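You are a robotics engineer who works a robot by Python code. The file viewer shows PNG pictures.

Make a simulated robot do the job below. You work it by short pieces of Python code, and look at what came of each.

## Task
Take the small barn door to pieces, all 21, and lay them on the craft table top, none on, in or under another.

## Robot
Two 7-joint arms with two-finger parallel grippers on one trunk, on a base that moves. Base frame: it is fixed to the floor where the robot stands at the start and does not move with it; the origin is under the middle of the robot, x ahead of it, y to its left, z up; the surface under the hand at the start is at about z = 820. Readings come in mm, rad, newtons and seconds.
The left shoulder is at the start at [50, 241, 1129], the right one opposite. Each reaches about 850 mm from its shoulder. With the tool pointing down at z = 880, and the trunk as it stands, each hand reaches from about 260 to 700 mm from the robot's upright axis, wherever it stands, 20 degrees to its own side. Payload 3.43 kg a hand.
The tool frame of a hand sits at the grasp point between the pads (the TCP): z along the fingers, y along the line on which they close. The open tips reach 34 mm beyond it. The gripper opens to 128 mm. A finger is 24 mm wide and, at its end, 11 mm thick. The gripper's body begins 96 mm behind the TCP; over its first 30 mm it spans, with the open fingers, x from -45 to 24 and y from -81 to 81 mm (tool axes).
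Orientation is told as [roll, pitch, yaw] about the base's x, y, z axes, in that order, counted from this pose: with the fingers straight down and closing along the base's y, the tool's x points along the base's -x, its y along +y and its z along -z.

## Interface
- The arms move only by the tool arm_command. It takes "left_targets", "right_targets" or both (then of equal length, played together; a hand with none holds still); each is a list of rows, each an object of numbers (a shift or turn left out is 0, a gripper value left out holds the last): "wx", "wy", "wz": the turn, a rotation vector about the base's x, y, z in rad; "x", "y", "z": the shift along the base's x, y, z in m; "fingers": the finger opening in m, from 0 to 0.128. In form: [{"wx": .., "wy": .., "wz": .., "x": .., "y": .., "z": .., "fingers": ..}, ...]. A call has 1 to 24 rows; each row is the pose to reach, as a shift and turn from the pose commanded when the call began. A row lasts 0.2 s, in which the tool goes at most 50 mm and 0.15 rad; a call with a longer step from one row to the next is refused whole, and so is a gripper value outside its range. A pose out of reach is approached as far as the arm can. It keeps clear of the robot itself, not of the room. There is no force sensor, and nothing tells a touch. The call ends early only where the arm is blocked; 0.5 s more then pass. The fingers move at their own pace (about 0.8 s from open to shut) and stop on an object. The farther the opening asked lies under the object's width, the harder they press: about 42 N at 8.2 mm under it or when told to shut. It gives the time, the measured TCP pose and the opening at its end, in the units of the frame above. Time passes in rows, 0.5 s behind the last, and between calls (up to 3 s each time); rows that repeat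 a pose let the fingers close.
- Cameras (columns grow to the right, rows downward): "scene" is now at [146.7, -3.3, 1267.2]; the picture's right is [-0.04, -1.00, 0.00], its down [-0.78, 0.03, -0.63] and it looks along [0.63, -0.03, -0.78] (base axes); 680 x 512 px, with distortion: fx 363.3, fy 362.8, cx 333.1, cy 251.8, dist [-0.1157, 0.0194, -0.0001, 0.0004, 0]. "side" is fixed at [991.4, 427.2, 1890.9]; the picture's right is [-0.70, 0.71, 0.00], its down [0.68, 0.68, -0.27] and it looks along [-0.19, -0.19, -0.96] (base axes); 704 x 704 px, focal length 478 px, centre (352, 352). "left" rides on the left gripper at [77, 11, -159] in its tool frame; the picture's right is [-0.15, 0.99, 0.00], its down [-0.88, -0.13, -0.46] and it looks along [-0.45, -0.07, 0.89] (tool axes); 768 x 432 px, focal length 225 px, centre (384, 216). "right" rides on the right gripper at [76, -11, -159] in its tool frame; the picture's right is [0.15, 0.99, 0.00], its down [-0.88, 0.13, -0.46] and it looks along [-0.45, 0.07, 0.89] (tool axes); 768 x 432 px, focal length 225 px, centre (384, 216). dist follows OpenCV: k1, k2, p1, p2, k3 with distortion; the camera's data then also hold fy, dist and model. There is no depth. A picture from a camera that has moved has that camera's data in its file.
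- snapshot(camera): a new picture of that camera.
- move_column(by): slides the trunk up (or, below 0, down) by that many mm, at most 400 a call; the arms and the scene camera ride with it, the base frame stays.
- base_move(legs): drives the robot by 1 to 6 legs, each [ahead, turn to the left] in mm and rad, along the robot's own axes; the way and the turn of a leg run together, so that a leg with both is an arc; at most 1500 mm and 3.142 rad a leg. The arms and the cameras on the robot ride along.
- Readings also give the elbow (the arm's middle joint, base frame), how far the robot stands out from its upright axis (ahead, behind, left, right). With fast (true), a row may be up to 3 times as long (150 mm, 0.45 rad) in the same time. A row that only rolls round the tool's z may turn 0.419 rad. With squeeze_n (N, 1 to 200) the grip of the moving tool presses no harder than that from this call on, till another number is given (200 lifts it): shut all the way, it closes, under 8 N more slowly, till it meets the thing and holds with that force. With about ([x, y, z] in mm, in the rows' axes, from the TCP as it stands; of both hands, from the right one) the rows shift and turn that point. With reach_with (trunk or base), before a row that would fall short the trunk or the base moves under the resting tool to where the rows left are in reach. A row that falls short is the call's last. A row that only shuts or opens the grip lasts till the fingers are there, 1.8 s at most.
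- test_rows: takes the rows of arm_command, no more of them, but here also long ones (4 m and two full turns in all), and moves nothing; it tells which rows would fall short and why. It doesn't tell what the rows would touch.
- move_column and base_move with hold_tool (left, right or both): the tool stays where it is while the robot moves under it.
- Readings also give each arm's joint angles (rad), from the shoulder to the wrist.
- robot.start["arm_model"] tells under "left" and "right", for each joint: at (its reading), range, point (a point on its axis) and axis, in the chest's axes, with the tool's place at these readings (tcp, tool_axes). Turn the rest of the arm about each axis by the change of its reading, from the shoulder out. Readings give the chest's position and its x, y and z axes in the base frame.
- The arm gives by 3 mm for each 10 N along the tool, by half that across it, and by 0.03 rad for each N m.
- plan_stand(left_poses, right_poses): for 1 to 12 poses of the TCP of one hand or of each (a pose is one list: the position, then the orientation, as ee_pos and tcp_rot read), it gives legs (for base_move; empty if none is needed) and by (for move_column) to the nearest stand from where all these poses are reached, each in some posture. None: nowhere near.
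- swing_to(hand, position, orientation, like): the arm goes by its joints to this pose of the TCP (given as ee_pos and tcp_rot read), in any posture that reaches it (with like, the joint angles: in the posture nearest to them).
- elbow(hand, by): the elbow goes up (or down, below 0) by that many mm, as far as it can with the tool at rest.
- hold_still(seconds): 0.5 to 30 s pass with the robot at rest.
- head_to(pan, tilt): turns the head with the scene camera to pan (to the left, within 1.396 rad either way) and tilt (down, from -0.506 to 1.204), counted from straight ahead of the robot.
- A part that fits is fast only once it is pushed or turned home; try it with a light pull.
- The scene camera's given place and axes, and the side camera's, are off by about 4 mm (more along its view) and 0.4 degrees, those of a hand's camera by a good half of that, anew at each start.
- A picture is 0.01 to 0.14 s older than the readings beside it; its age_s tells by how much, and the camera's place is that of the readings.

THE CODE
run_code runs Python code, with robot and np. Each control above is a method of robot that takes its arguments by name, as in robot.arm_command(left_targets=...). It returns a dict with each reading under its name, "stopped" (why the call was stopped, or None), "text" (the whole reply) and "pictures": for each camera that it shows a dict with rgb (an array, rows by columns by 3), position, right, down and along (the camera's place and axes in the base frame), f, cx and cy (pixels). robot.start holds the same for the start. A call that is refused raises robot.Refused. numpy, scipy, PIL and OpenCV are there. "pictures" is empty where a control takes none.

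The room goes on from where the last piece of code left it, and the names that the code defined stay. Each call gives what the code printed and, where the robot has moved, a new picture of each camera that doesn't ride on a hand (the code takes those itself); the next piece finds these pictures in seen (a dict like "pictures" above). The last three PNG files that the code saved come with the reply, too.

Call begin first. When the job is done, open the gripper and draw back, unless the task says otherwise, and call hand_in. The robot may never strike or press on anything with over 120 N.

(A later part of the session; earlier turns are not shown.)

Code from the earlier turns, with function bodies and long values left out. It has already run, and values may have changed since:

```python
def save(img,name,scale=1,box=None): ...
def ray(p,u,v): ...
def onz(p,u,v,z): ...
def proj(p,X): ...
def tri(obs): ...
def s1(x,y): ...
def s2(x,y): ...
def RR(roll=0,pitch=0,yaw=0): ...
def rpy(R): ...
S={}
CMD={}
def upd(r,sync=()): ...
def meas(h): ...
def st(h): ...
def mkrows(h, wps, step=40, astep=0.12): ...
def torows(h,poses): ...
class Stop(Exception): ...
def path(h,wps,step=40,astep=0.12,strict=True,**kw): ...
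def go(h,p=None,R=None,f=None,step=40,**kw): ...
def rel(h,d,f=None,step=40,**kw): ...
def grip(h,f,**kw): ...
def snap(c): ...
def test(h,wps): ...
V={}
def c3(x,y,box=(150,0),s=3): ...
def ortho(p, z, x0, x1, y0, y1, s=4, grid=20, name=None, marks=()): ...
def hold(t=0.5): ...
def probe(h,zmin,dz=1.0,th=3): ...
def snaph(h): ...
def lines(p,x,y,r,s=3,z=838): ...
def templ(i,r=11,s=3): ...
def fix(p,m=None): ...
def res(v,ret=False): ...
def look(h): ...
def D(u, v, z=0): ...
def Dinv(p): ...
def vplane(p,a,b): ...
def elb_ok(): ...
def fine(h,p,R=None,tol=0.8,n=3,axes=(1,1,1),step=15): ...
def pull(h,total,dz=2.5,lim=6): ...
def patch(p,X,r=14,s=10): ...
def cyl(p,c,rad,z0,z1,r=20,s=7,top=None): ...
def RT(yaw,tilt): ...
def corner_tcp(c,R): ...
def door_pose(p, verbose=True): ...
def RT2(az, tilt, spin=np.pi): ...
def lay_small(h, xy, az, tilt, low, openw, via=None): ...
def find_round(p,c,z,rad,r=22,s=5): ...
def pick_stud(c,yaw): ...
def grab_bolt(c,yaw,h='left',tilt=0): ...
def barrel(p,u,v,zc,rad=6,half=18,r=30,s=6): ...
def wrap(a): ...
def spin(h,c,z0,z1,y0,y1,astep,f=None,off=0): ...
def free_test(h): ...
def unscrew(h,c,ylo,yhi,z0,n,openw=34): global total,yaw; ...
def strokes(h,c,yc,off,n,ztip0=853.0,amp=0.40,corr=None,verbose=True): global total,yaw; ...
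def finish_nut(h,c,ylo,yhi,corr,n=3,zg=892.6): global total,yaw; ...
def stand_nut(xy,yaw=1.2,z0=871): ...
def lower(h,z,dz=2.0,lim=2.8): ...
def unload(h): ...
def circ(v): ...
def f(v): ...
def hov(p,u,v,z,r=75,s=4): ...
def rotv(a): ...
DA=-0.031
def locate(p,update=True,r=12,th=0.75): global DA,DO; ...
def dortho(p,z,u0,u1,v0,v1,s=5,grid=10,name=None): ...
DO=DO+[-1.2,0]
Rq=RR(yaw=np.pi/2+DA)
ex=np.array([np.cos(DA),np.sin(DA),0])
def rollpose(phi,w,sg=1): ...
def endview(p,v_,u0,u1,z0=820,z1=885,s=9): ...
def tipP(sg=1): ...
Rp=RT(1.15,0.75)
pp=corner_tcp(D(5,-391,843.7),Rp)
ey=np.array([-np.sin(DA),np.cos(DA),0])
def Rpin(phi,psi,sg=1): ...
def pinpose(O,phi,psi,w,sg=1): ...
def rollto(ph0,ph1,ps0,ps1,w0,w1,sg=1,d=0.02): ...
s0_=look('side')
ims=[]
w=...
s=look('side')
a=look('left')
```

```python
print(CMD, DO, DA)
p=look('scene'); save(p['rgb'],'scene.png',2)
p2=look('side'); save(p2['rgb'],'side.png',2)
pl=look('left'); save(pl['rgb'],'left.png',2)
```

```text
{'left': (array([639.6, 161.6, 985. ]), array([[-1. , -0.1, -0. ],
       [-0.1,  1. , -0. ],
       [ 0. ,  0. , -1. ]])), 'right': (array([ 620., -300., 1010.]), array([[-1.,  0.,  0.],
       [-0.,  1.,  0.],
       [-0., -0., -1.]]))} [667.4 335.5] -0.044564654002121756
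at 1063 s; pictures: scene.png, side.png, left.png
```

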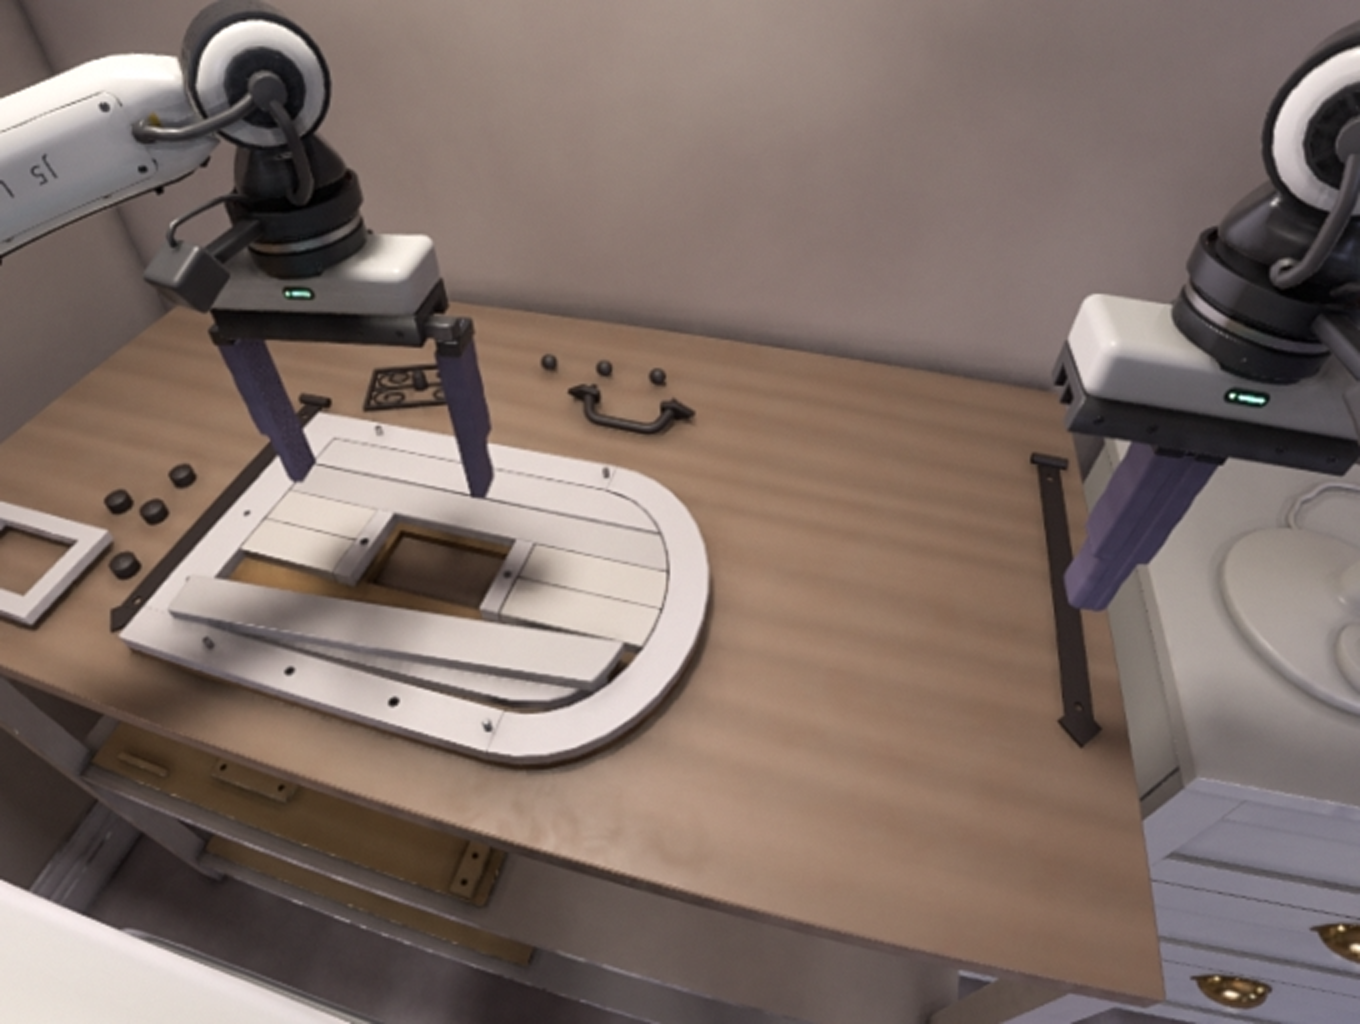

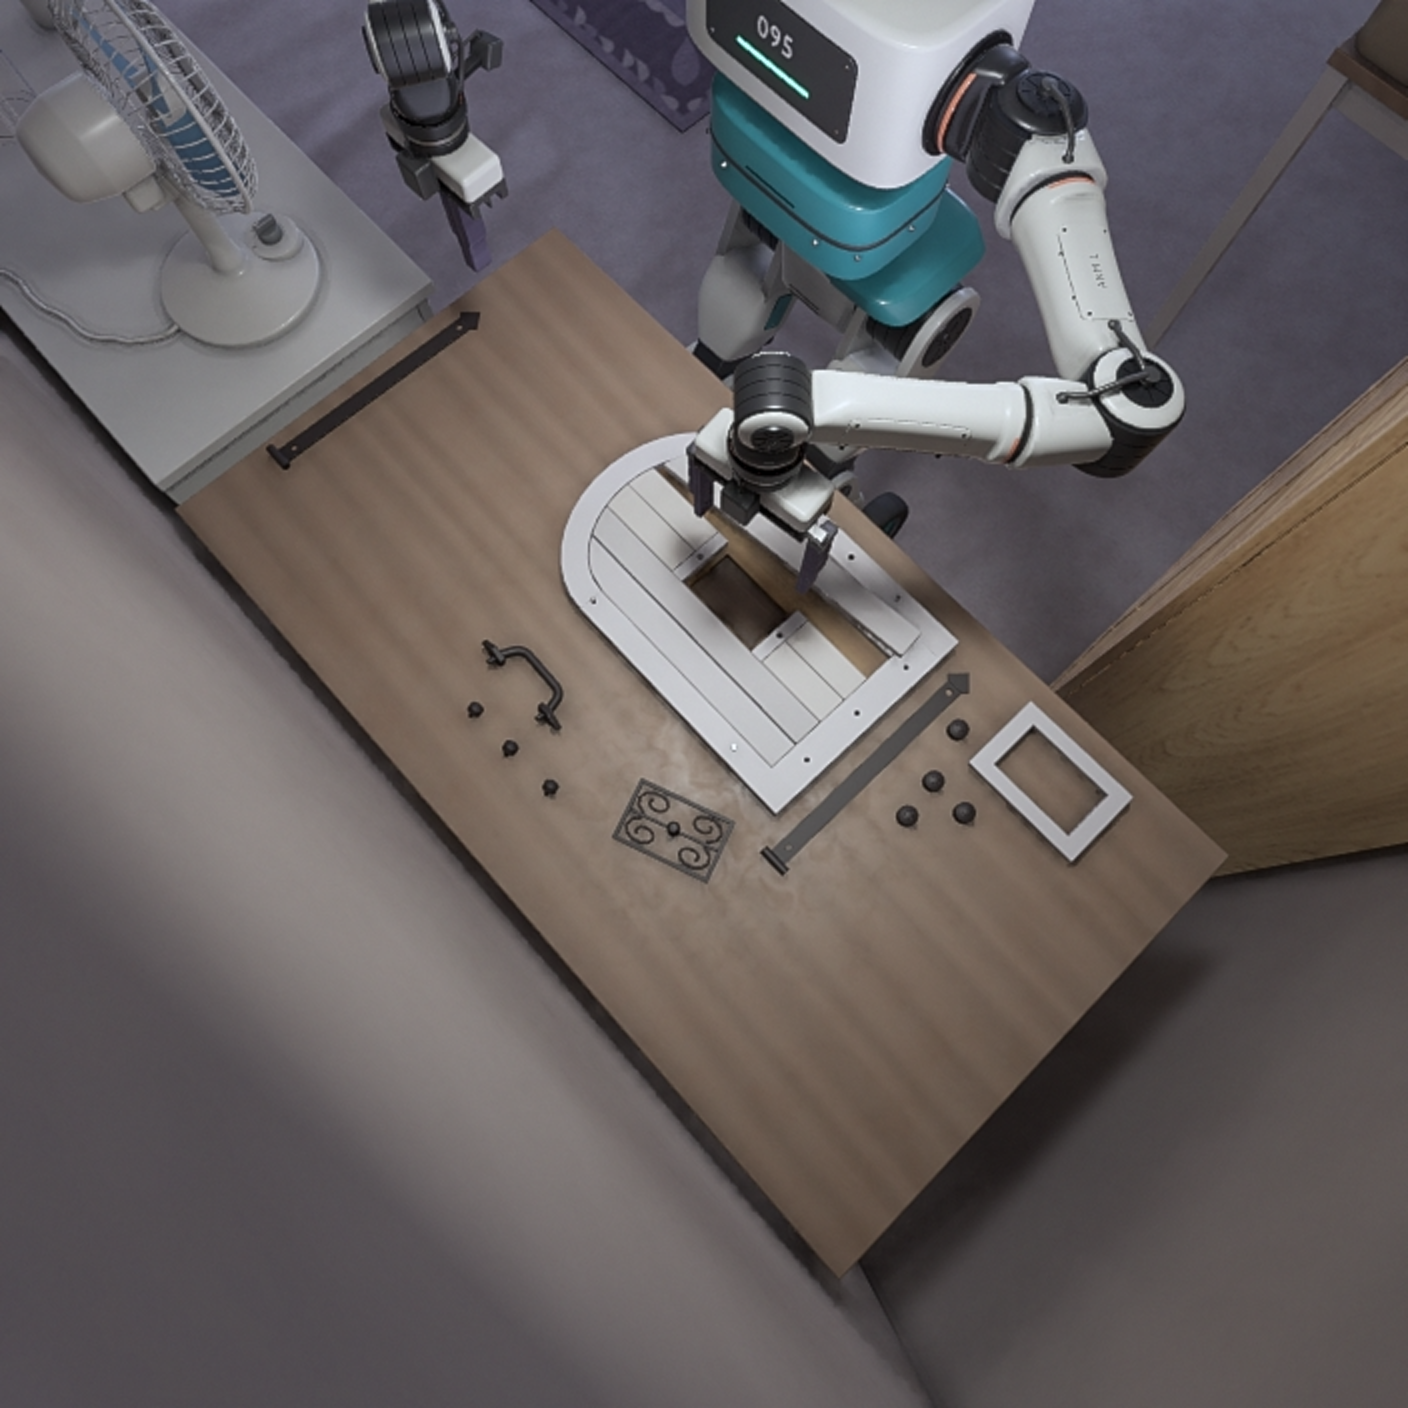

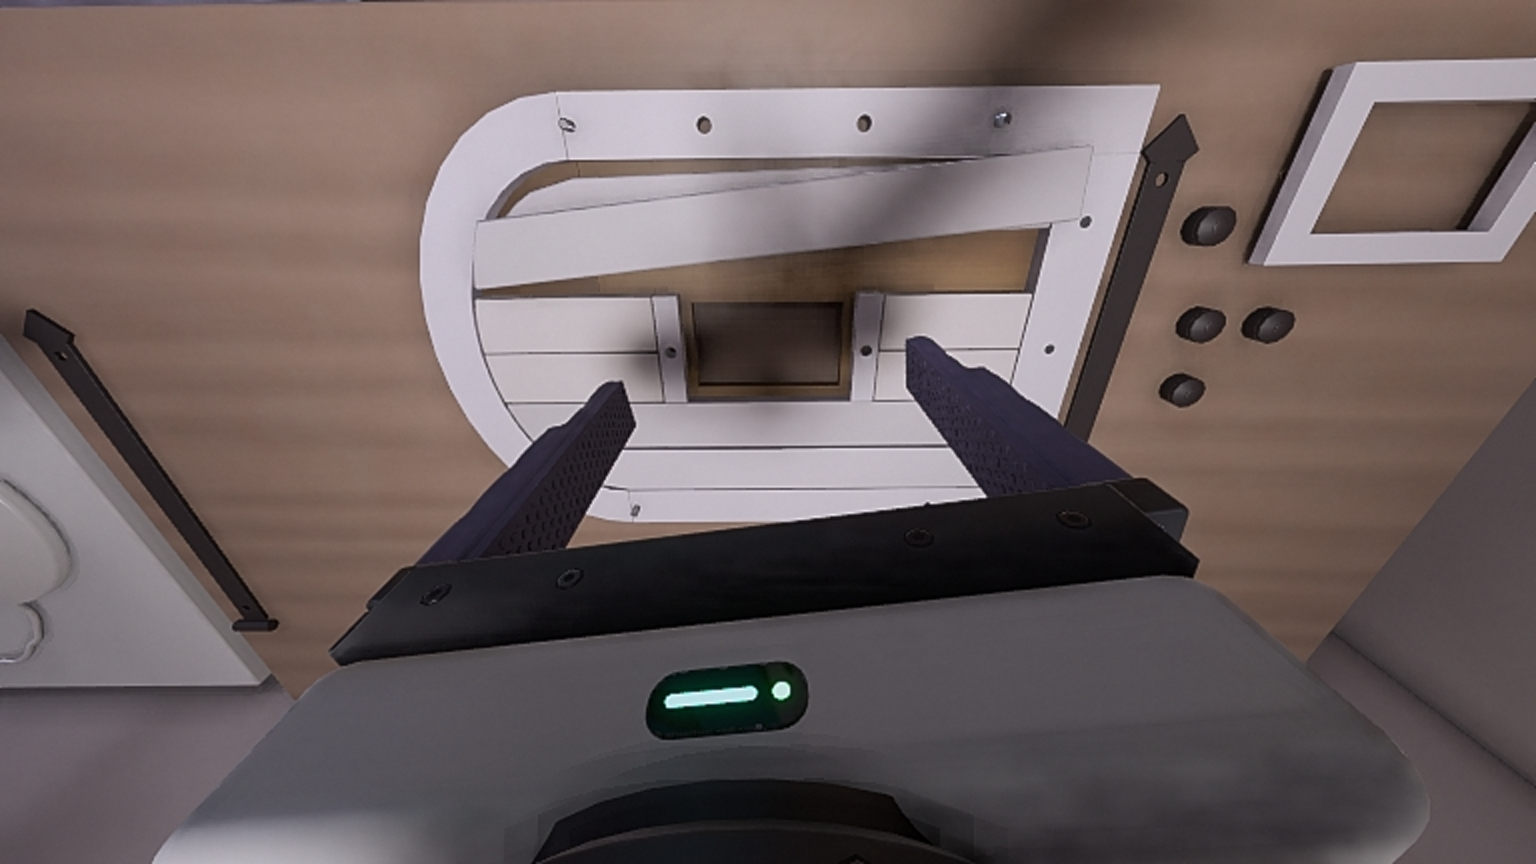

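```python
pl=look('left'); locate(pl,update=False)
dortho(pl,857.7,-160,20,-400,50,s=3,name='a.png')
Rg=RR(yaw=np.pi/2+DA+0.10)
print(test('left',[(D(-82,-170,930),Rg),(D(-82,-170,879),Rg),(D(-82,-170,930),Rg),([680,0,930],RR(yaw=0.8)),([680,-150,930],RR(yaw=0)),([680,-150,856],RR(yaw=0))]))
print(test('right',[([790,-315,930],RR()),([790,-315,856],RR()),([780,-255,856],RR()),([770,-195,856],RR()),([680,-150,856],RR())]))
```

```text
door [667.4 336.6] ang -0.0438 n 6 res 0.76
every row is in reach
every row is in reach
at 1063 s; pictures: scene, side, a.png
```

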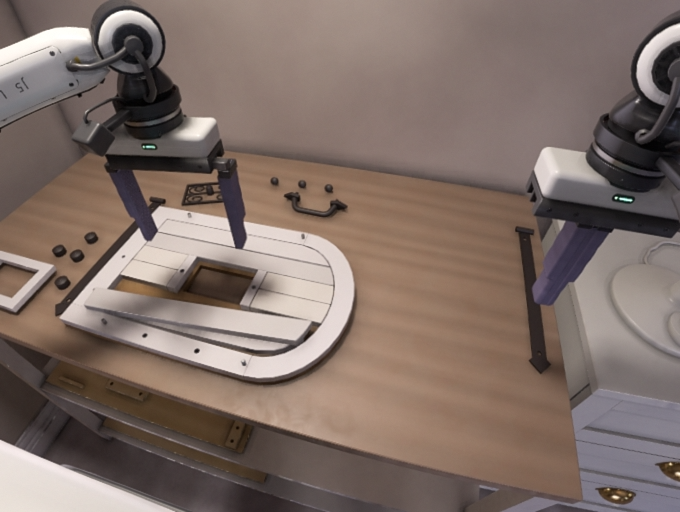

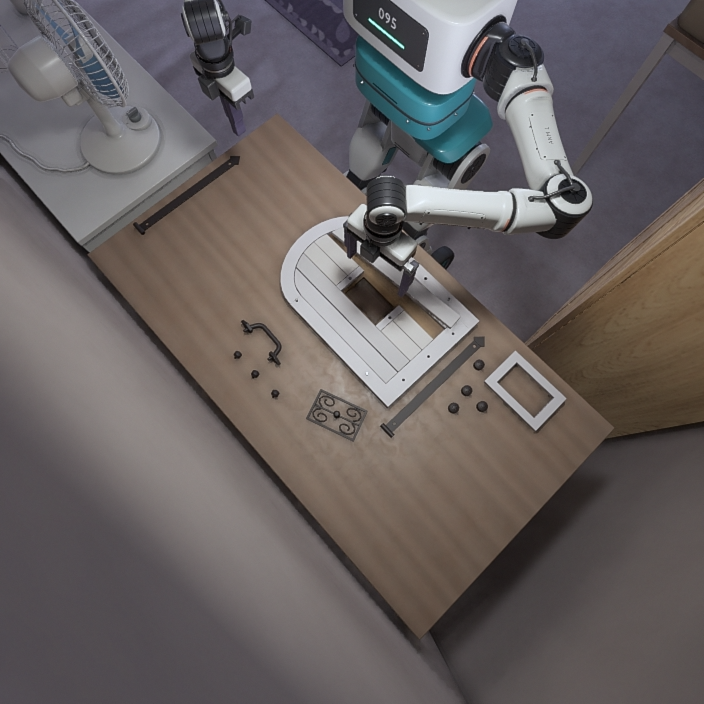

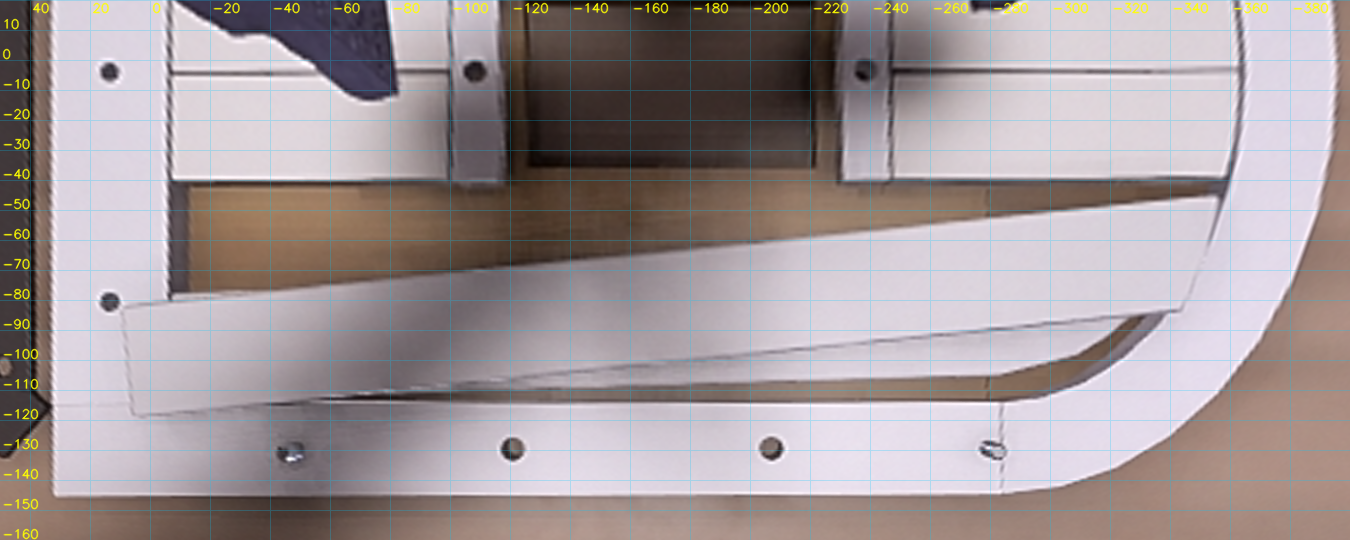

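```python
path('left',[(D(-82,-170,930),Rg,62)])
print(fine('left',D(-82,-170,900)))
print(lower('left',880.0))
print(meas('left')[0])
print(grip('left',0,squeeze_n=35)); hold(0.5); print(S['left_gripper_width'])
print(pull('left',10,dz=3.3))
rel('left',[0,0,40],step=20)
print(S['left_gripper_width'],meas('left')[0])
save(look('left')['rgb'],'left.png',2)
```

```text
[578.9 167.6 899.2]
[(895.7, 897.5), (893.7, 895.1), (891.7, 892.5), (889.7, 892.0), (887.7, 888.9), (885.7, 887.5), (883.7, 885.4), (881.7, 883.2), (879.7, 881.5), (878.2, 879.0)]
[580.3 168.1 879. ]
37.1
37.1
[(2.5, 3.2, 37.1), (5.8, 6.8, 37.1), (9.1, 10.5, 37.1), (12.4, 14.7, 37.1)]
37.1 [579.  169.  933.5]
at 1079 s; pictures: scene, side, left.png
```

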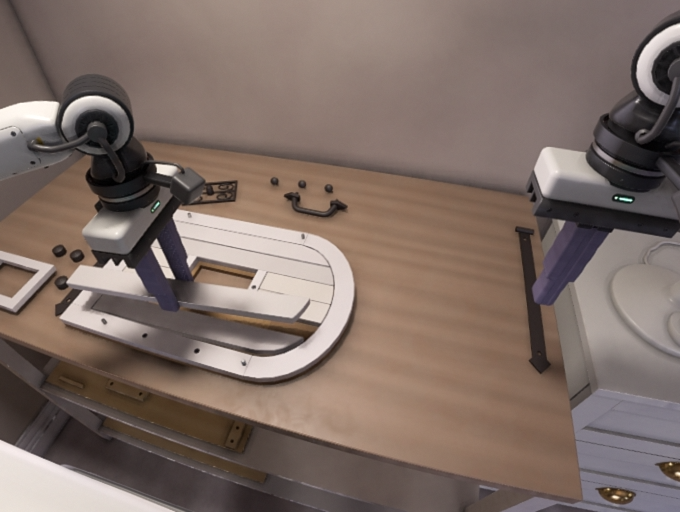

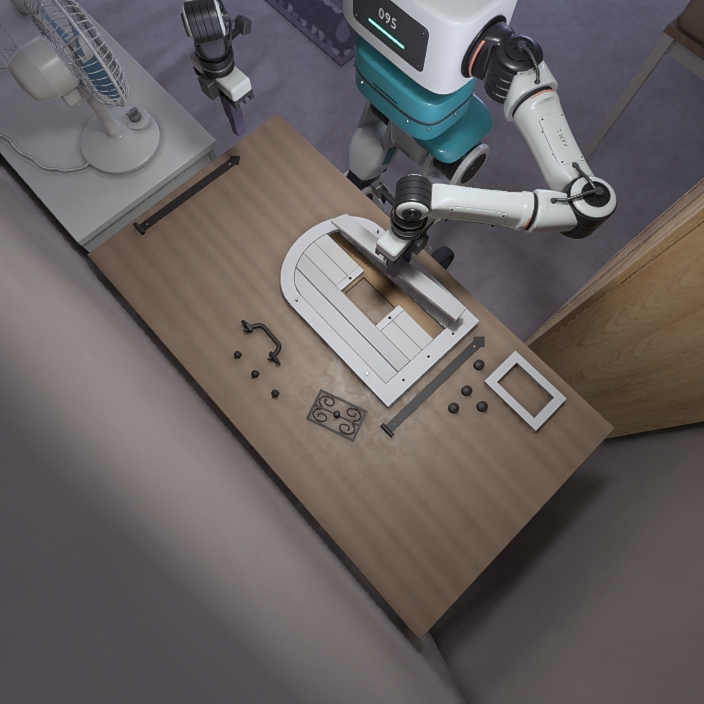

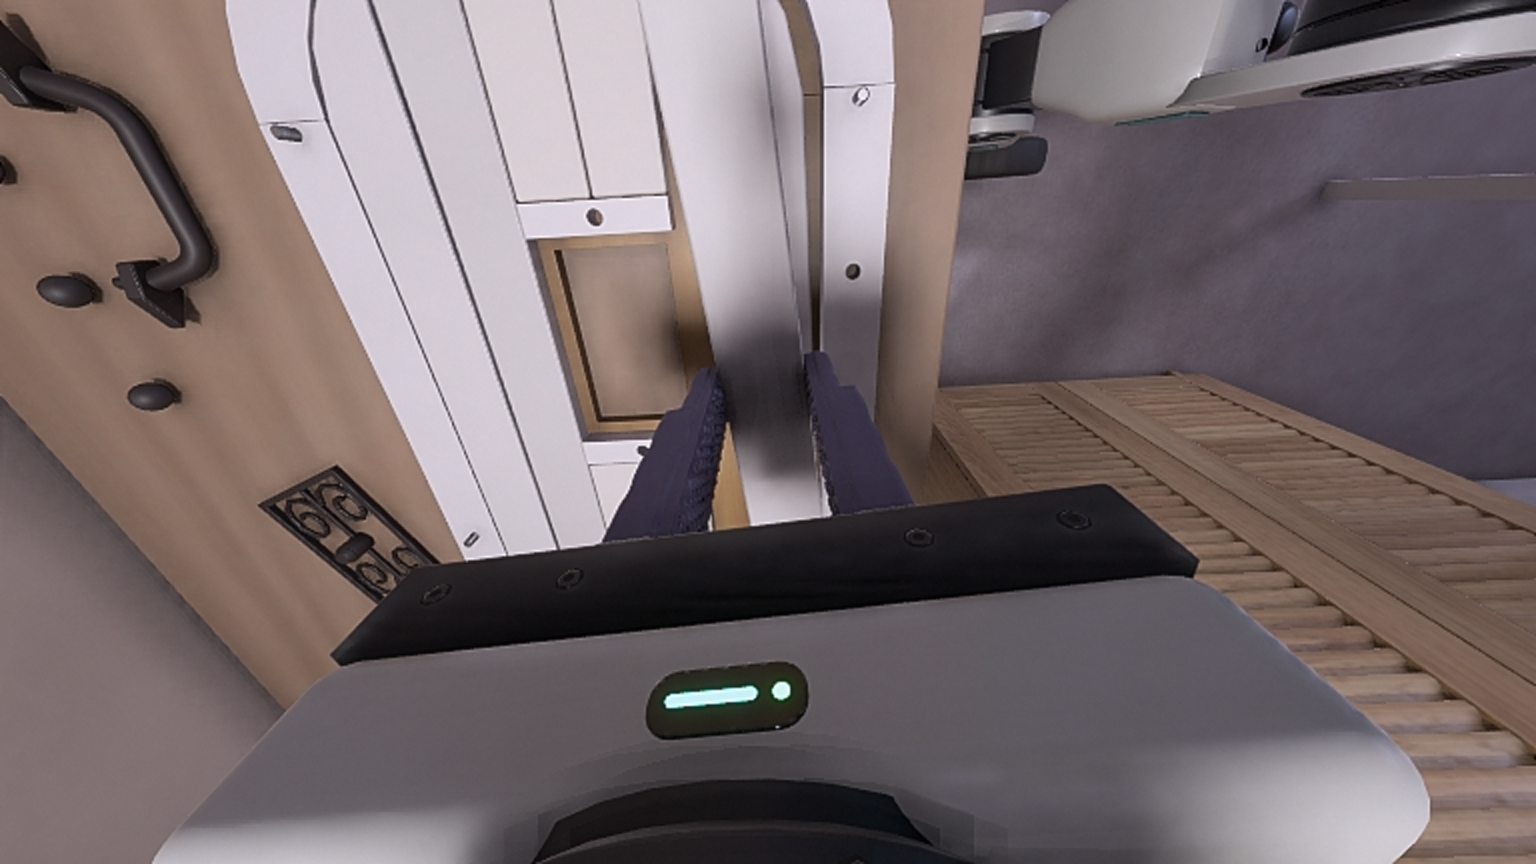

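```python
go('right',[540,-375,1010],RR(),62)
path('left',[([680,20,930],RR(yaw=0.8),None),([700,-145,930],RR(yaw=0),None)],step=30)
go('left',[700,-145,866],step=20)
print(lower('left',854.6))
print(meas('left'))
print(grip('left',58)); 
rel('left',[0,0,60],step=25)
path('left',[(D(-60,-175,985),RR(yaw=0.1),128)])
pl=look('left'); save(pl['rgb'],'left.png',2)
```

```text
[(864.0, 867.5), (862.0, 864.8), (860.0, 861.5), (858.0, 860.5), (856.0, 857.3), (854.0, 855.4), (852.8, 855.4), (851.6, 855.4), (850.4, 855.4), (849.2, 855.3)]
(array([ 700.3, -148.2,  855.3]), array([[-1., -0.,  0.],
       [-0.,  1., -0.],
       [-0., -0., -1.]]))
57.6
at 1094 s; pictures: scene, side, left.png
```

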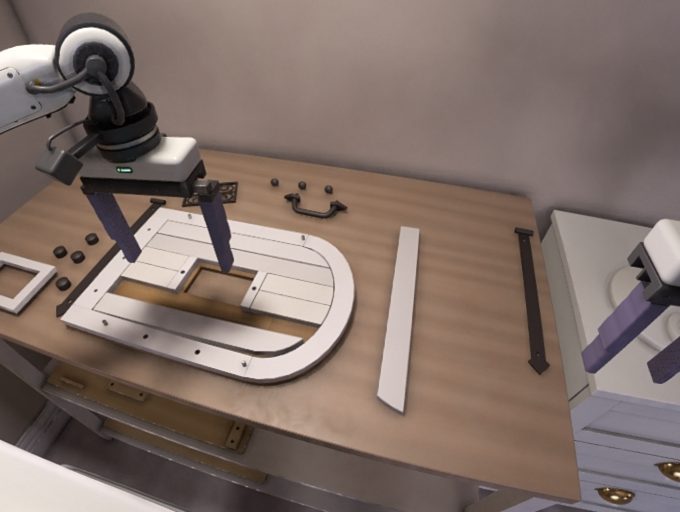

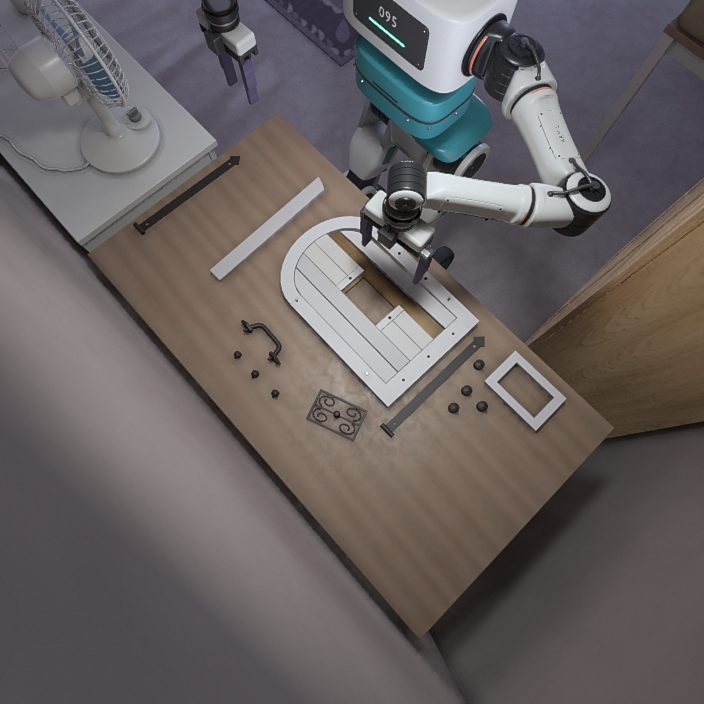

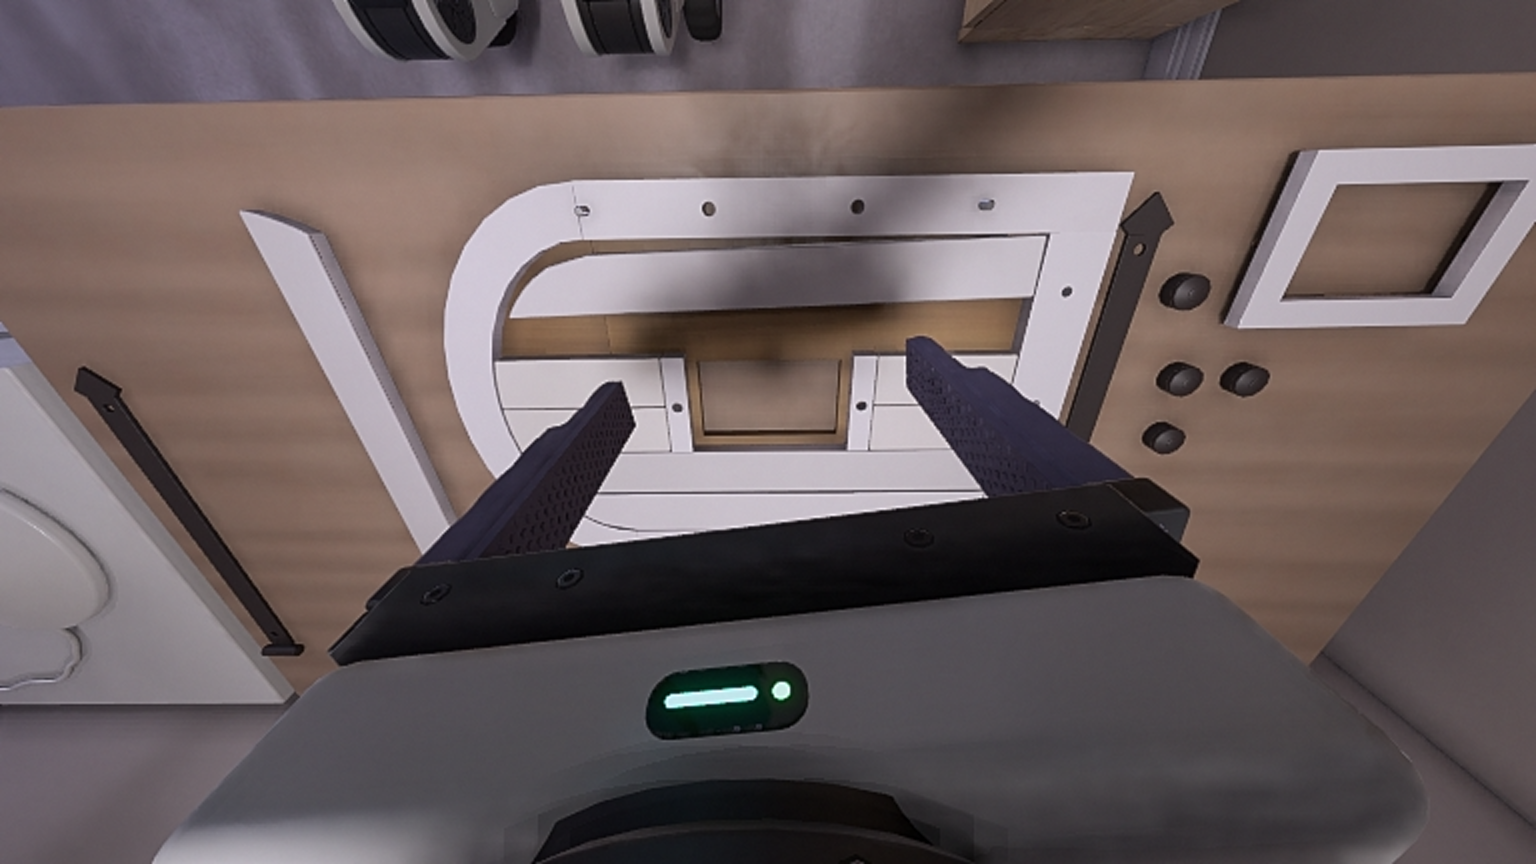

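```python
def setdown(h,z,zc=None):
    # lower until contact (or z), unload, report
    o=lower(h,z,dz=1.8,lim=2.0); unload(h); return o[-3:]
path('right',[([700,-148,960],RR(),62),([700,-148,900],RR(),62)])
pr=look('right')
ortho(pr,833.2,480,960,-420,-60,s=2.5,name='a.png',marks=[meas('right')[0]])
print(meas('right')[0])
```

```text
[ 701.  -149.7  899.6]
at 1096 s; pictures: scene, side, a.png
```

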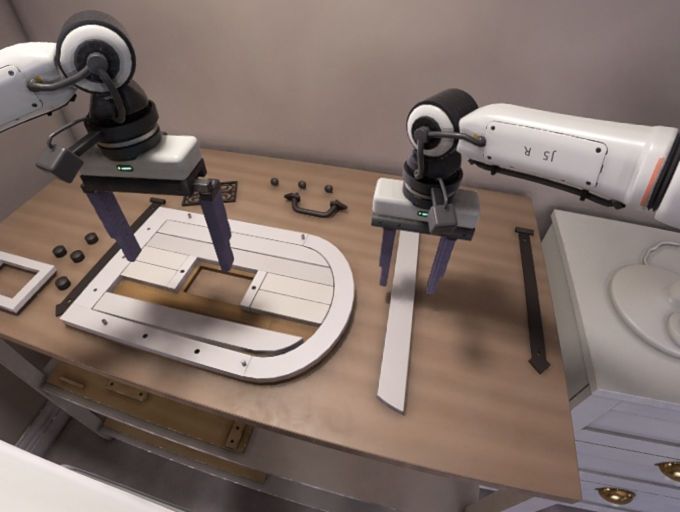

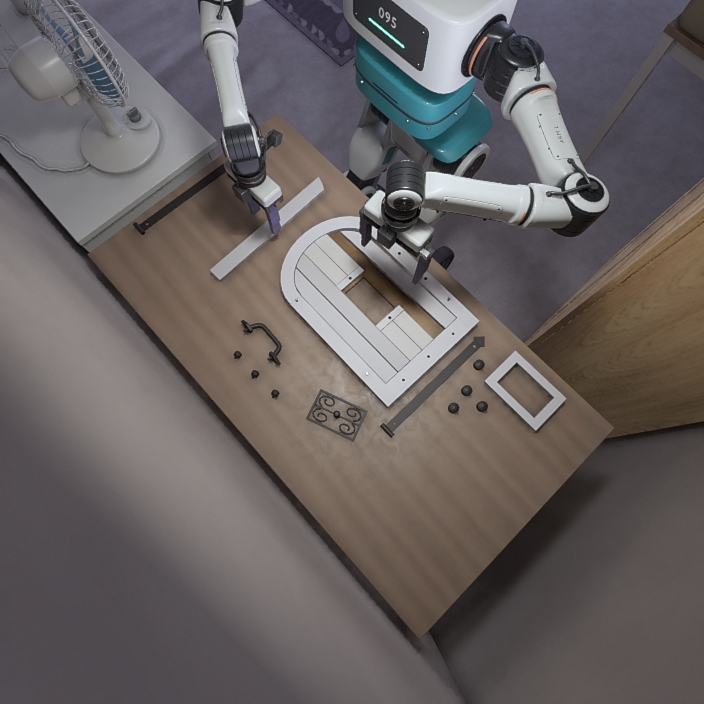

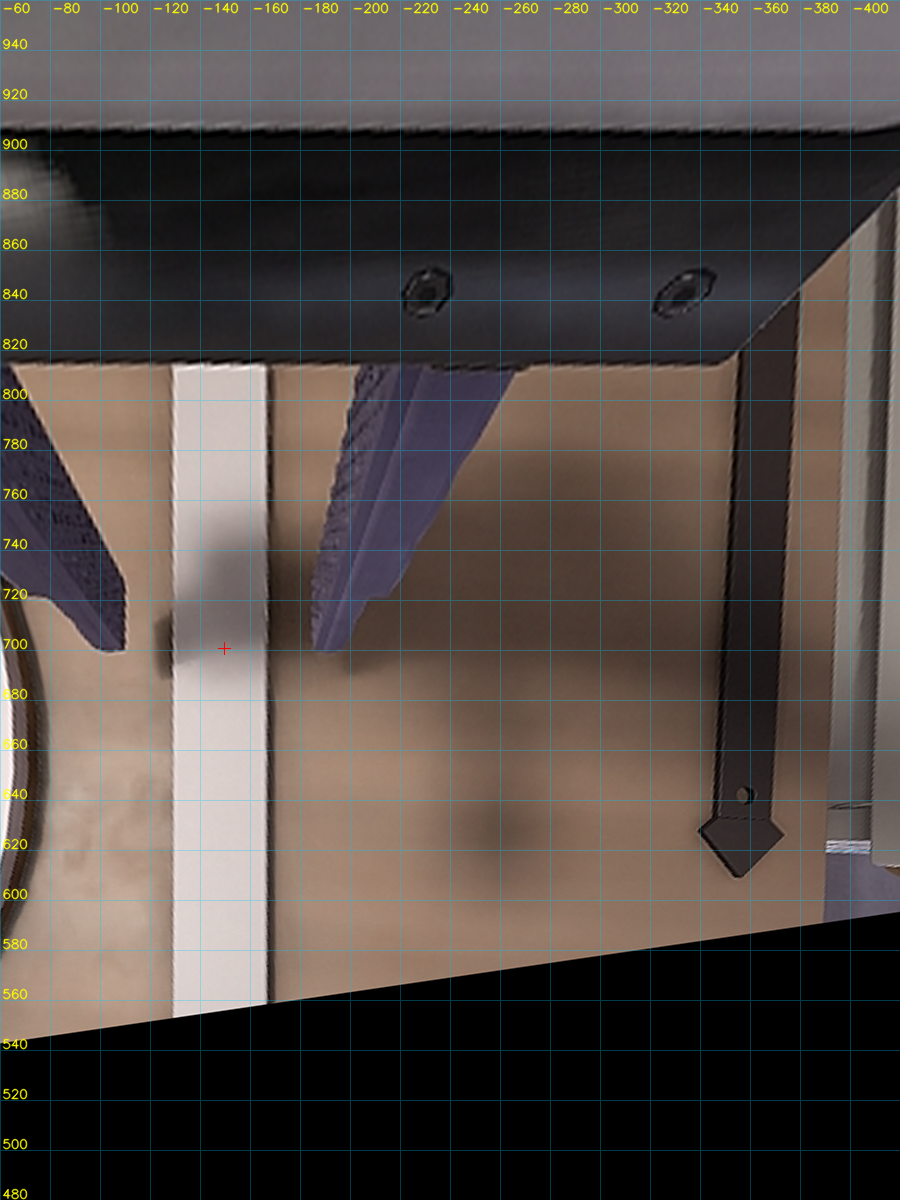

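```python
def relay(src,dst,yaw0=0.0,yaw1=-0.045,op=62):
    go('right',[src[0],src[1],900],RR(yaw=yaw0),op)
    fine('right',[src[0],src[1],868],axes=(1,1,0),n=2)
    lower('right',856.0,dz=3)
    z0=meas('right')[0][2]
    w=grip('right',0,squeeze_n=35); hold(0.5); print('w',S['right_gripper_width'],'z',z0)
    assert 33<S['right_gripper_width']<41
    rel('right',[0,0,45],step=20)
    go('right',[dst[0],dst[1],z0+45],RR(yaw=yaw1),step=30)
    fine('right',[dst[0],dst[1],z0+10],axes=(1,1,0),n=2)
    print(setdown('right',z0-0.8), meas('right')[0])
    grip('right',50); rel('right',[0,0,60],step=25)
relay((700,-148),(790,-314))
go('right',[560,-360,1010],RR(),62)
pl=look('left'); locate(pl)
dortho(pl,843.7,-160,60,-420,50,s=3,name='a.png')
```

```text
w 36.8 z 855.7
[(858.5, 858.3), (856.7, 855.7), (855.5, 855.3)] [ 790.  -313.9  855.3]
door [666.7 334.4] ang -0.0436 n 5 res 0.43
at 1114 s; pictures: scene, side, a.png
```

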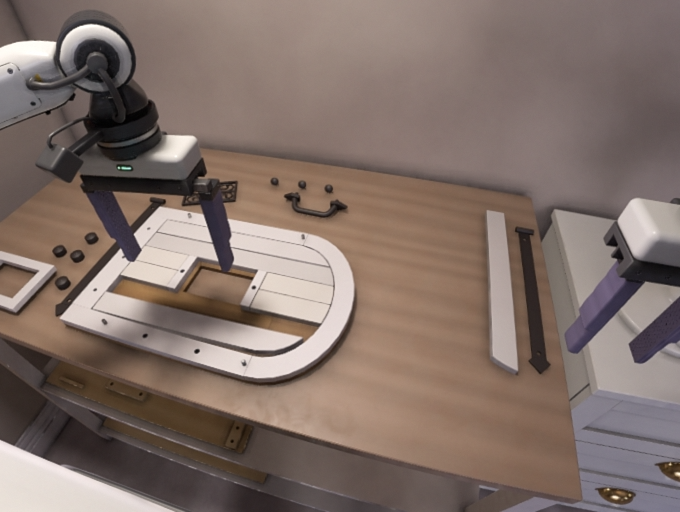

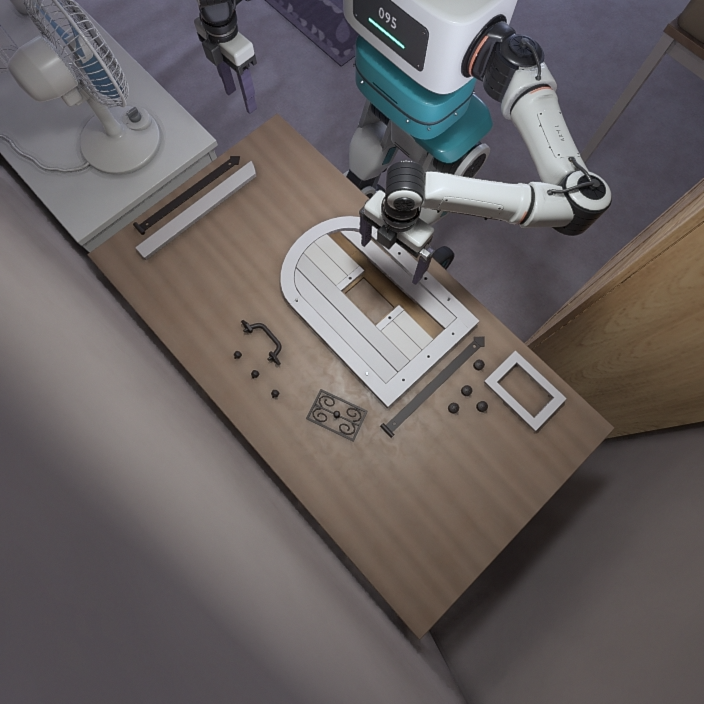

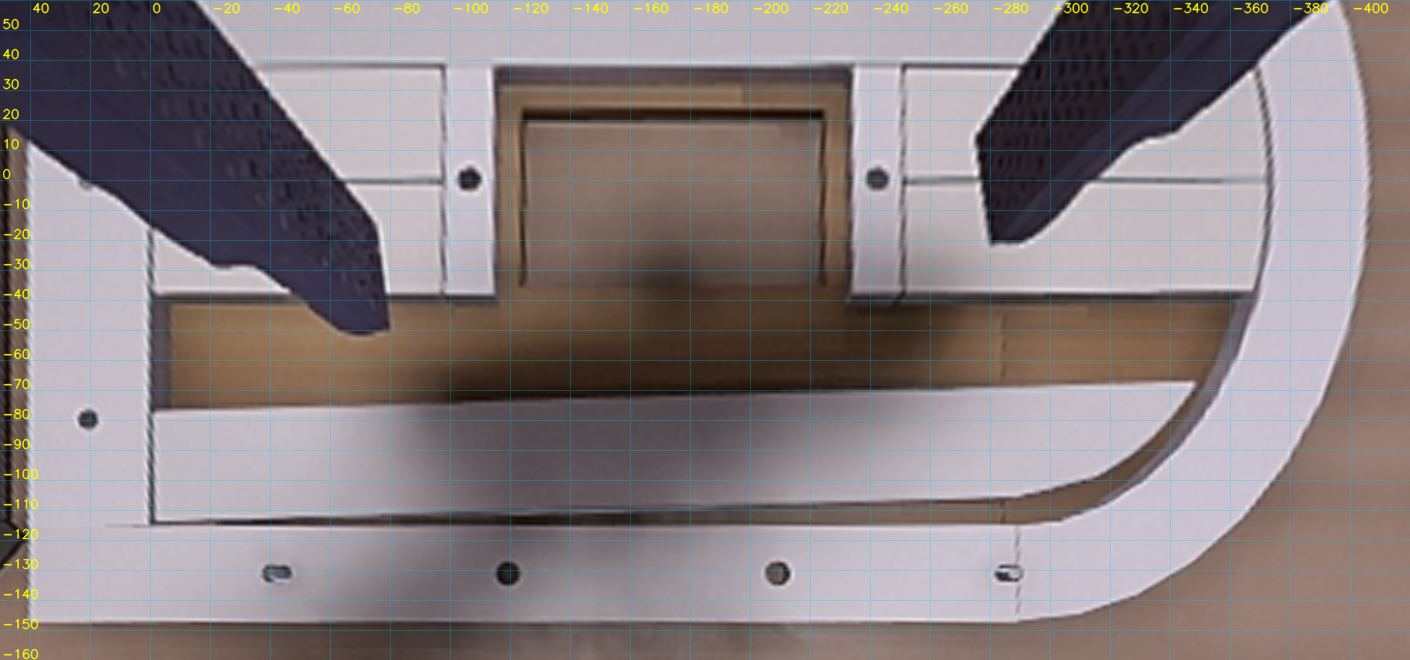

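```python
def redo():
    global ex,ey,Rq
    ex=np.array([np.cos(DA),np.sin(DA),0]); ey=np.array([-np.sin(DA),np.cos(DA),0]); Rq=RR(yaw=np.pi/2+DA)
DO=np.array([667.2,335.5]); DA=-0.0440; redo()
path('left',[(D(-91,-160,930),Rq,0)])
print(fine('left',D(-91,-160,886)))
o=[]
for i in range(9):
    rel('left',[0,0,-1.5]); c=CMD['left'][0][2]; m=meas('left')[0][2]; o.append((round(c,1),round(m,1)))
    if c<874.3: break
print(o)
for i in range(3):
    rel('left',ex*6,step=3); print(Dinv(meas('left')[0]),meas('left')[0][2])
rel('left',[0,0,25],step=20)
path('left',[(D(-76,-165,935),Rq,128)])
pl=look('left'); locate(pl,update=False)
dortho(pl,843.7,-160,60,-420,50,s=3,name='a.png')
```

```text
[570.1 179.7 886.7]
[(np.float64(883.0), np.float64(885.1)), (np.float64(881.5), np.float64(881.9)), (np.float64(880.0), np.float64(880.0)), (np.float64(878.5), np.float64(880.5)), (np.float64(877.0), np.float64(878.6)), (np.float64(875.5), np.float64(878.0)), (np.float64(874.0), np.float64(878.0))]
[ -83.5 -158.4] 877.2
[ -76.7 -159.6] 878.5
[ -73.6 -159.7] 878.7
door [667.  334.7] ang -0.0420 n 4 res 0.72
at 1127 s; pictures: scene, side, a.png
```

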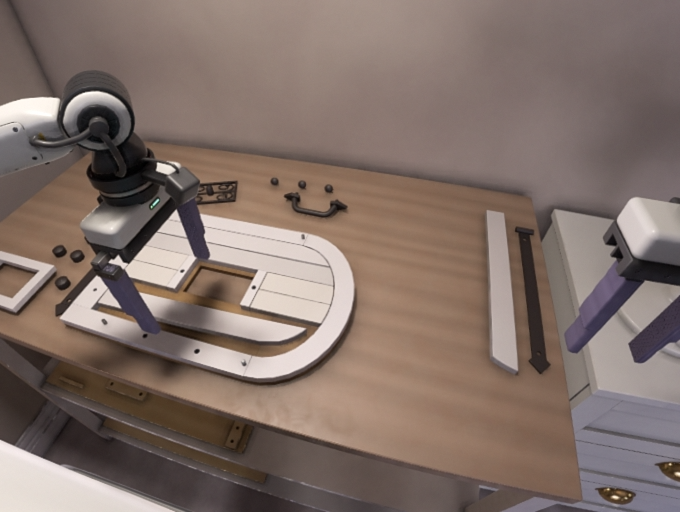

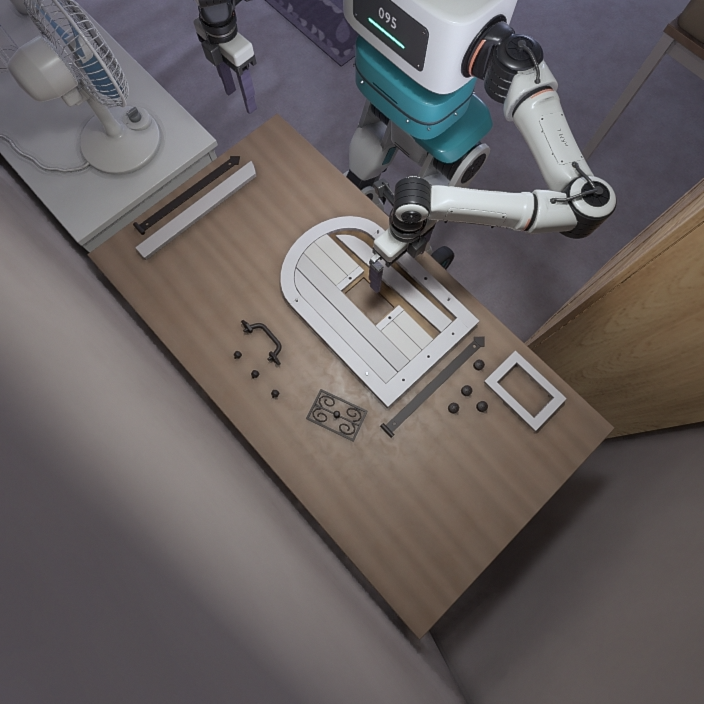

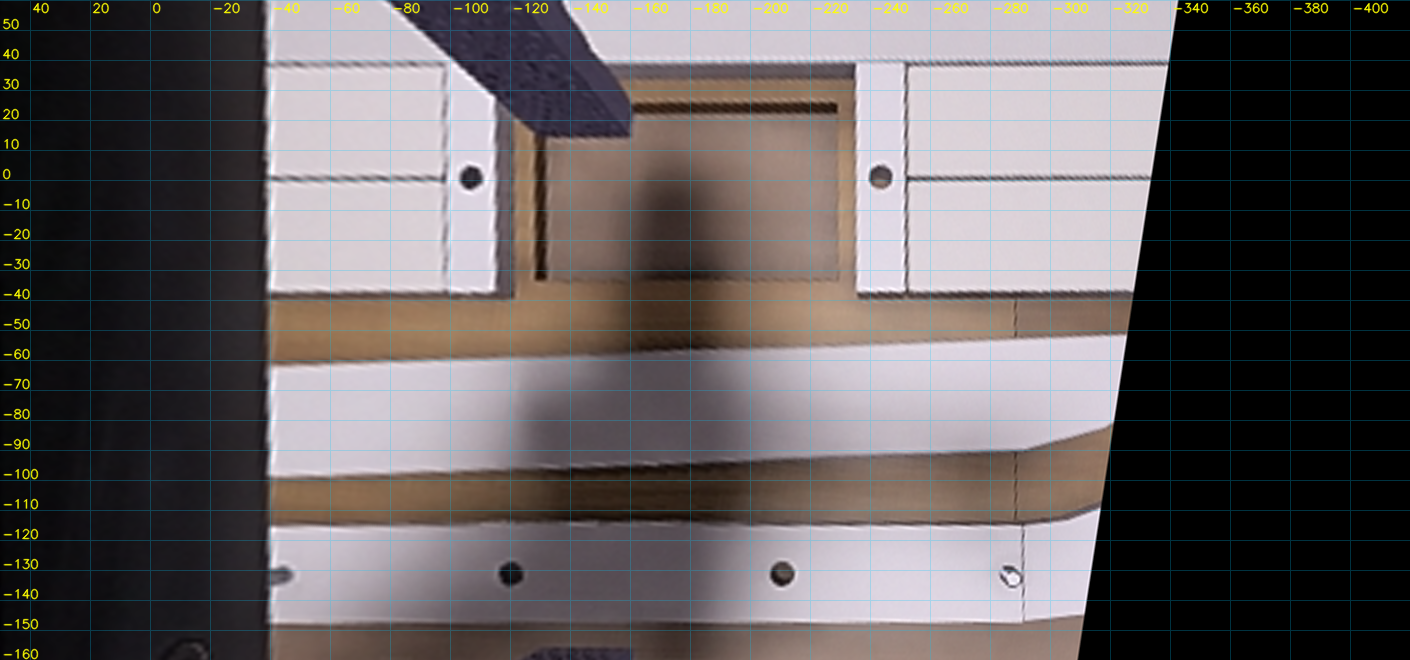

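```python
Rg=RR(yaw=np.pi/2+DA+0.03)
path('left',[(D(-77,-165,900),Rg,46)])
print(Dinv(fine('left',D(-77,-165,884))))
print(lower('left',865.5,dz=3))
print(Dinv(meas('left')[0]),meas('left')[0][2])
assert meas('left')[0][2]<868
z1=meas('left')[0][2]
print(grip('left',0,squeeze_n=35)); hold(0.5); print(S['left_gripper_width'])
print(pull('left',20,dz=3.3,lim=4))
save(look('left')['rgb'],'left.png',2)
```

```text
[ -76.9 -165.8]
[(879.5, 880.8), (876.5, 879.2), (873.5, 875.7), (870.5, 871.2), (867.5, 868.8), (864.5, 865.9)]
[ -76.5 -164.1] 865.9
36.9
36.9
[(1.8, 4.2, 36.9), (5.1, 7.0, 36.9), (8.4, 10.9, 36.9), (11.7, 12.9, 36.9), (15.0, 17.9, 36.9), (18.3, 20.1, 36.9), (21.6, 22.9, 36.9)]
at 1139 s; pictures: scene, side, left.png
```

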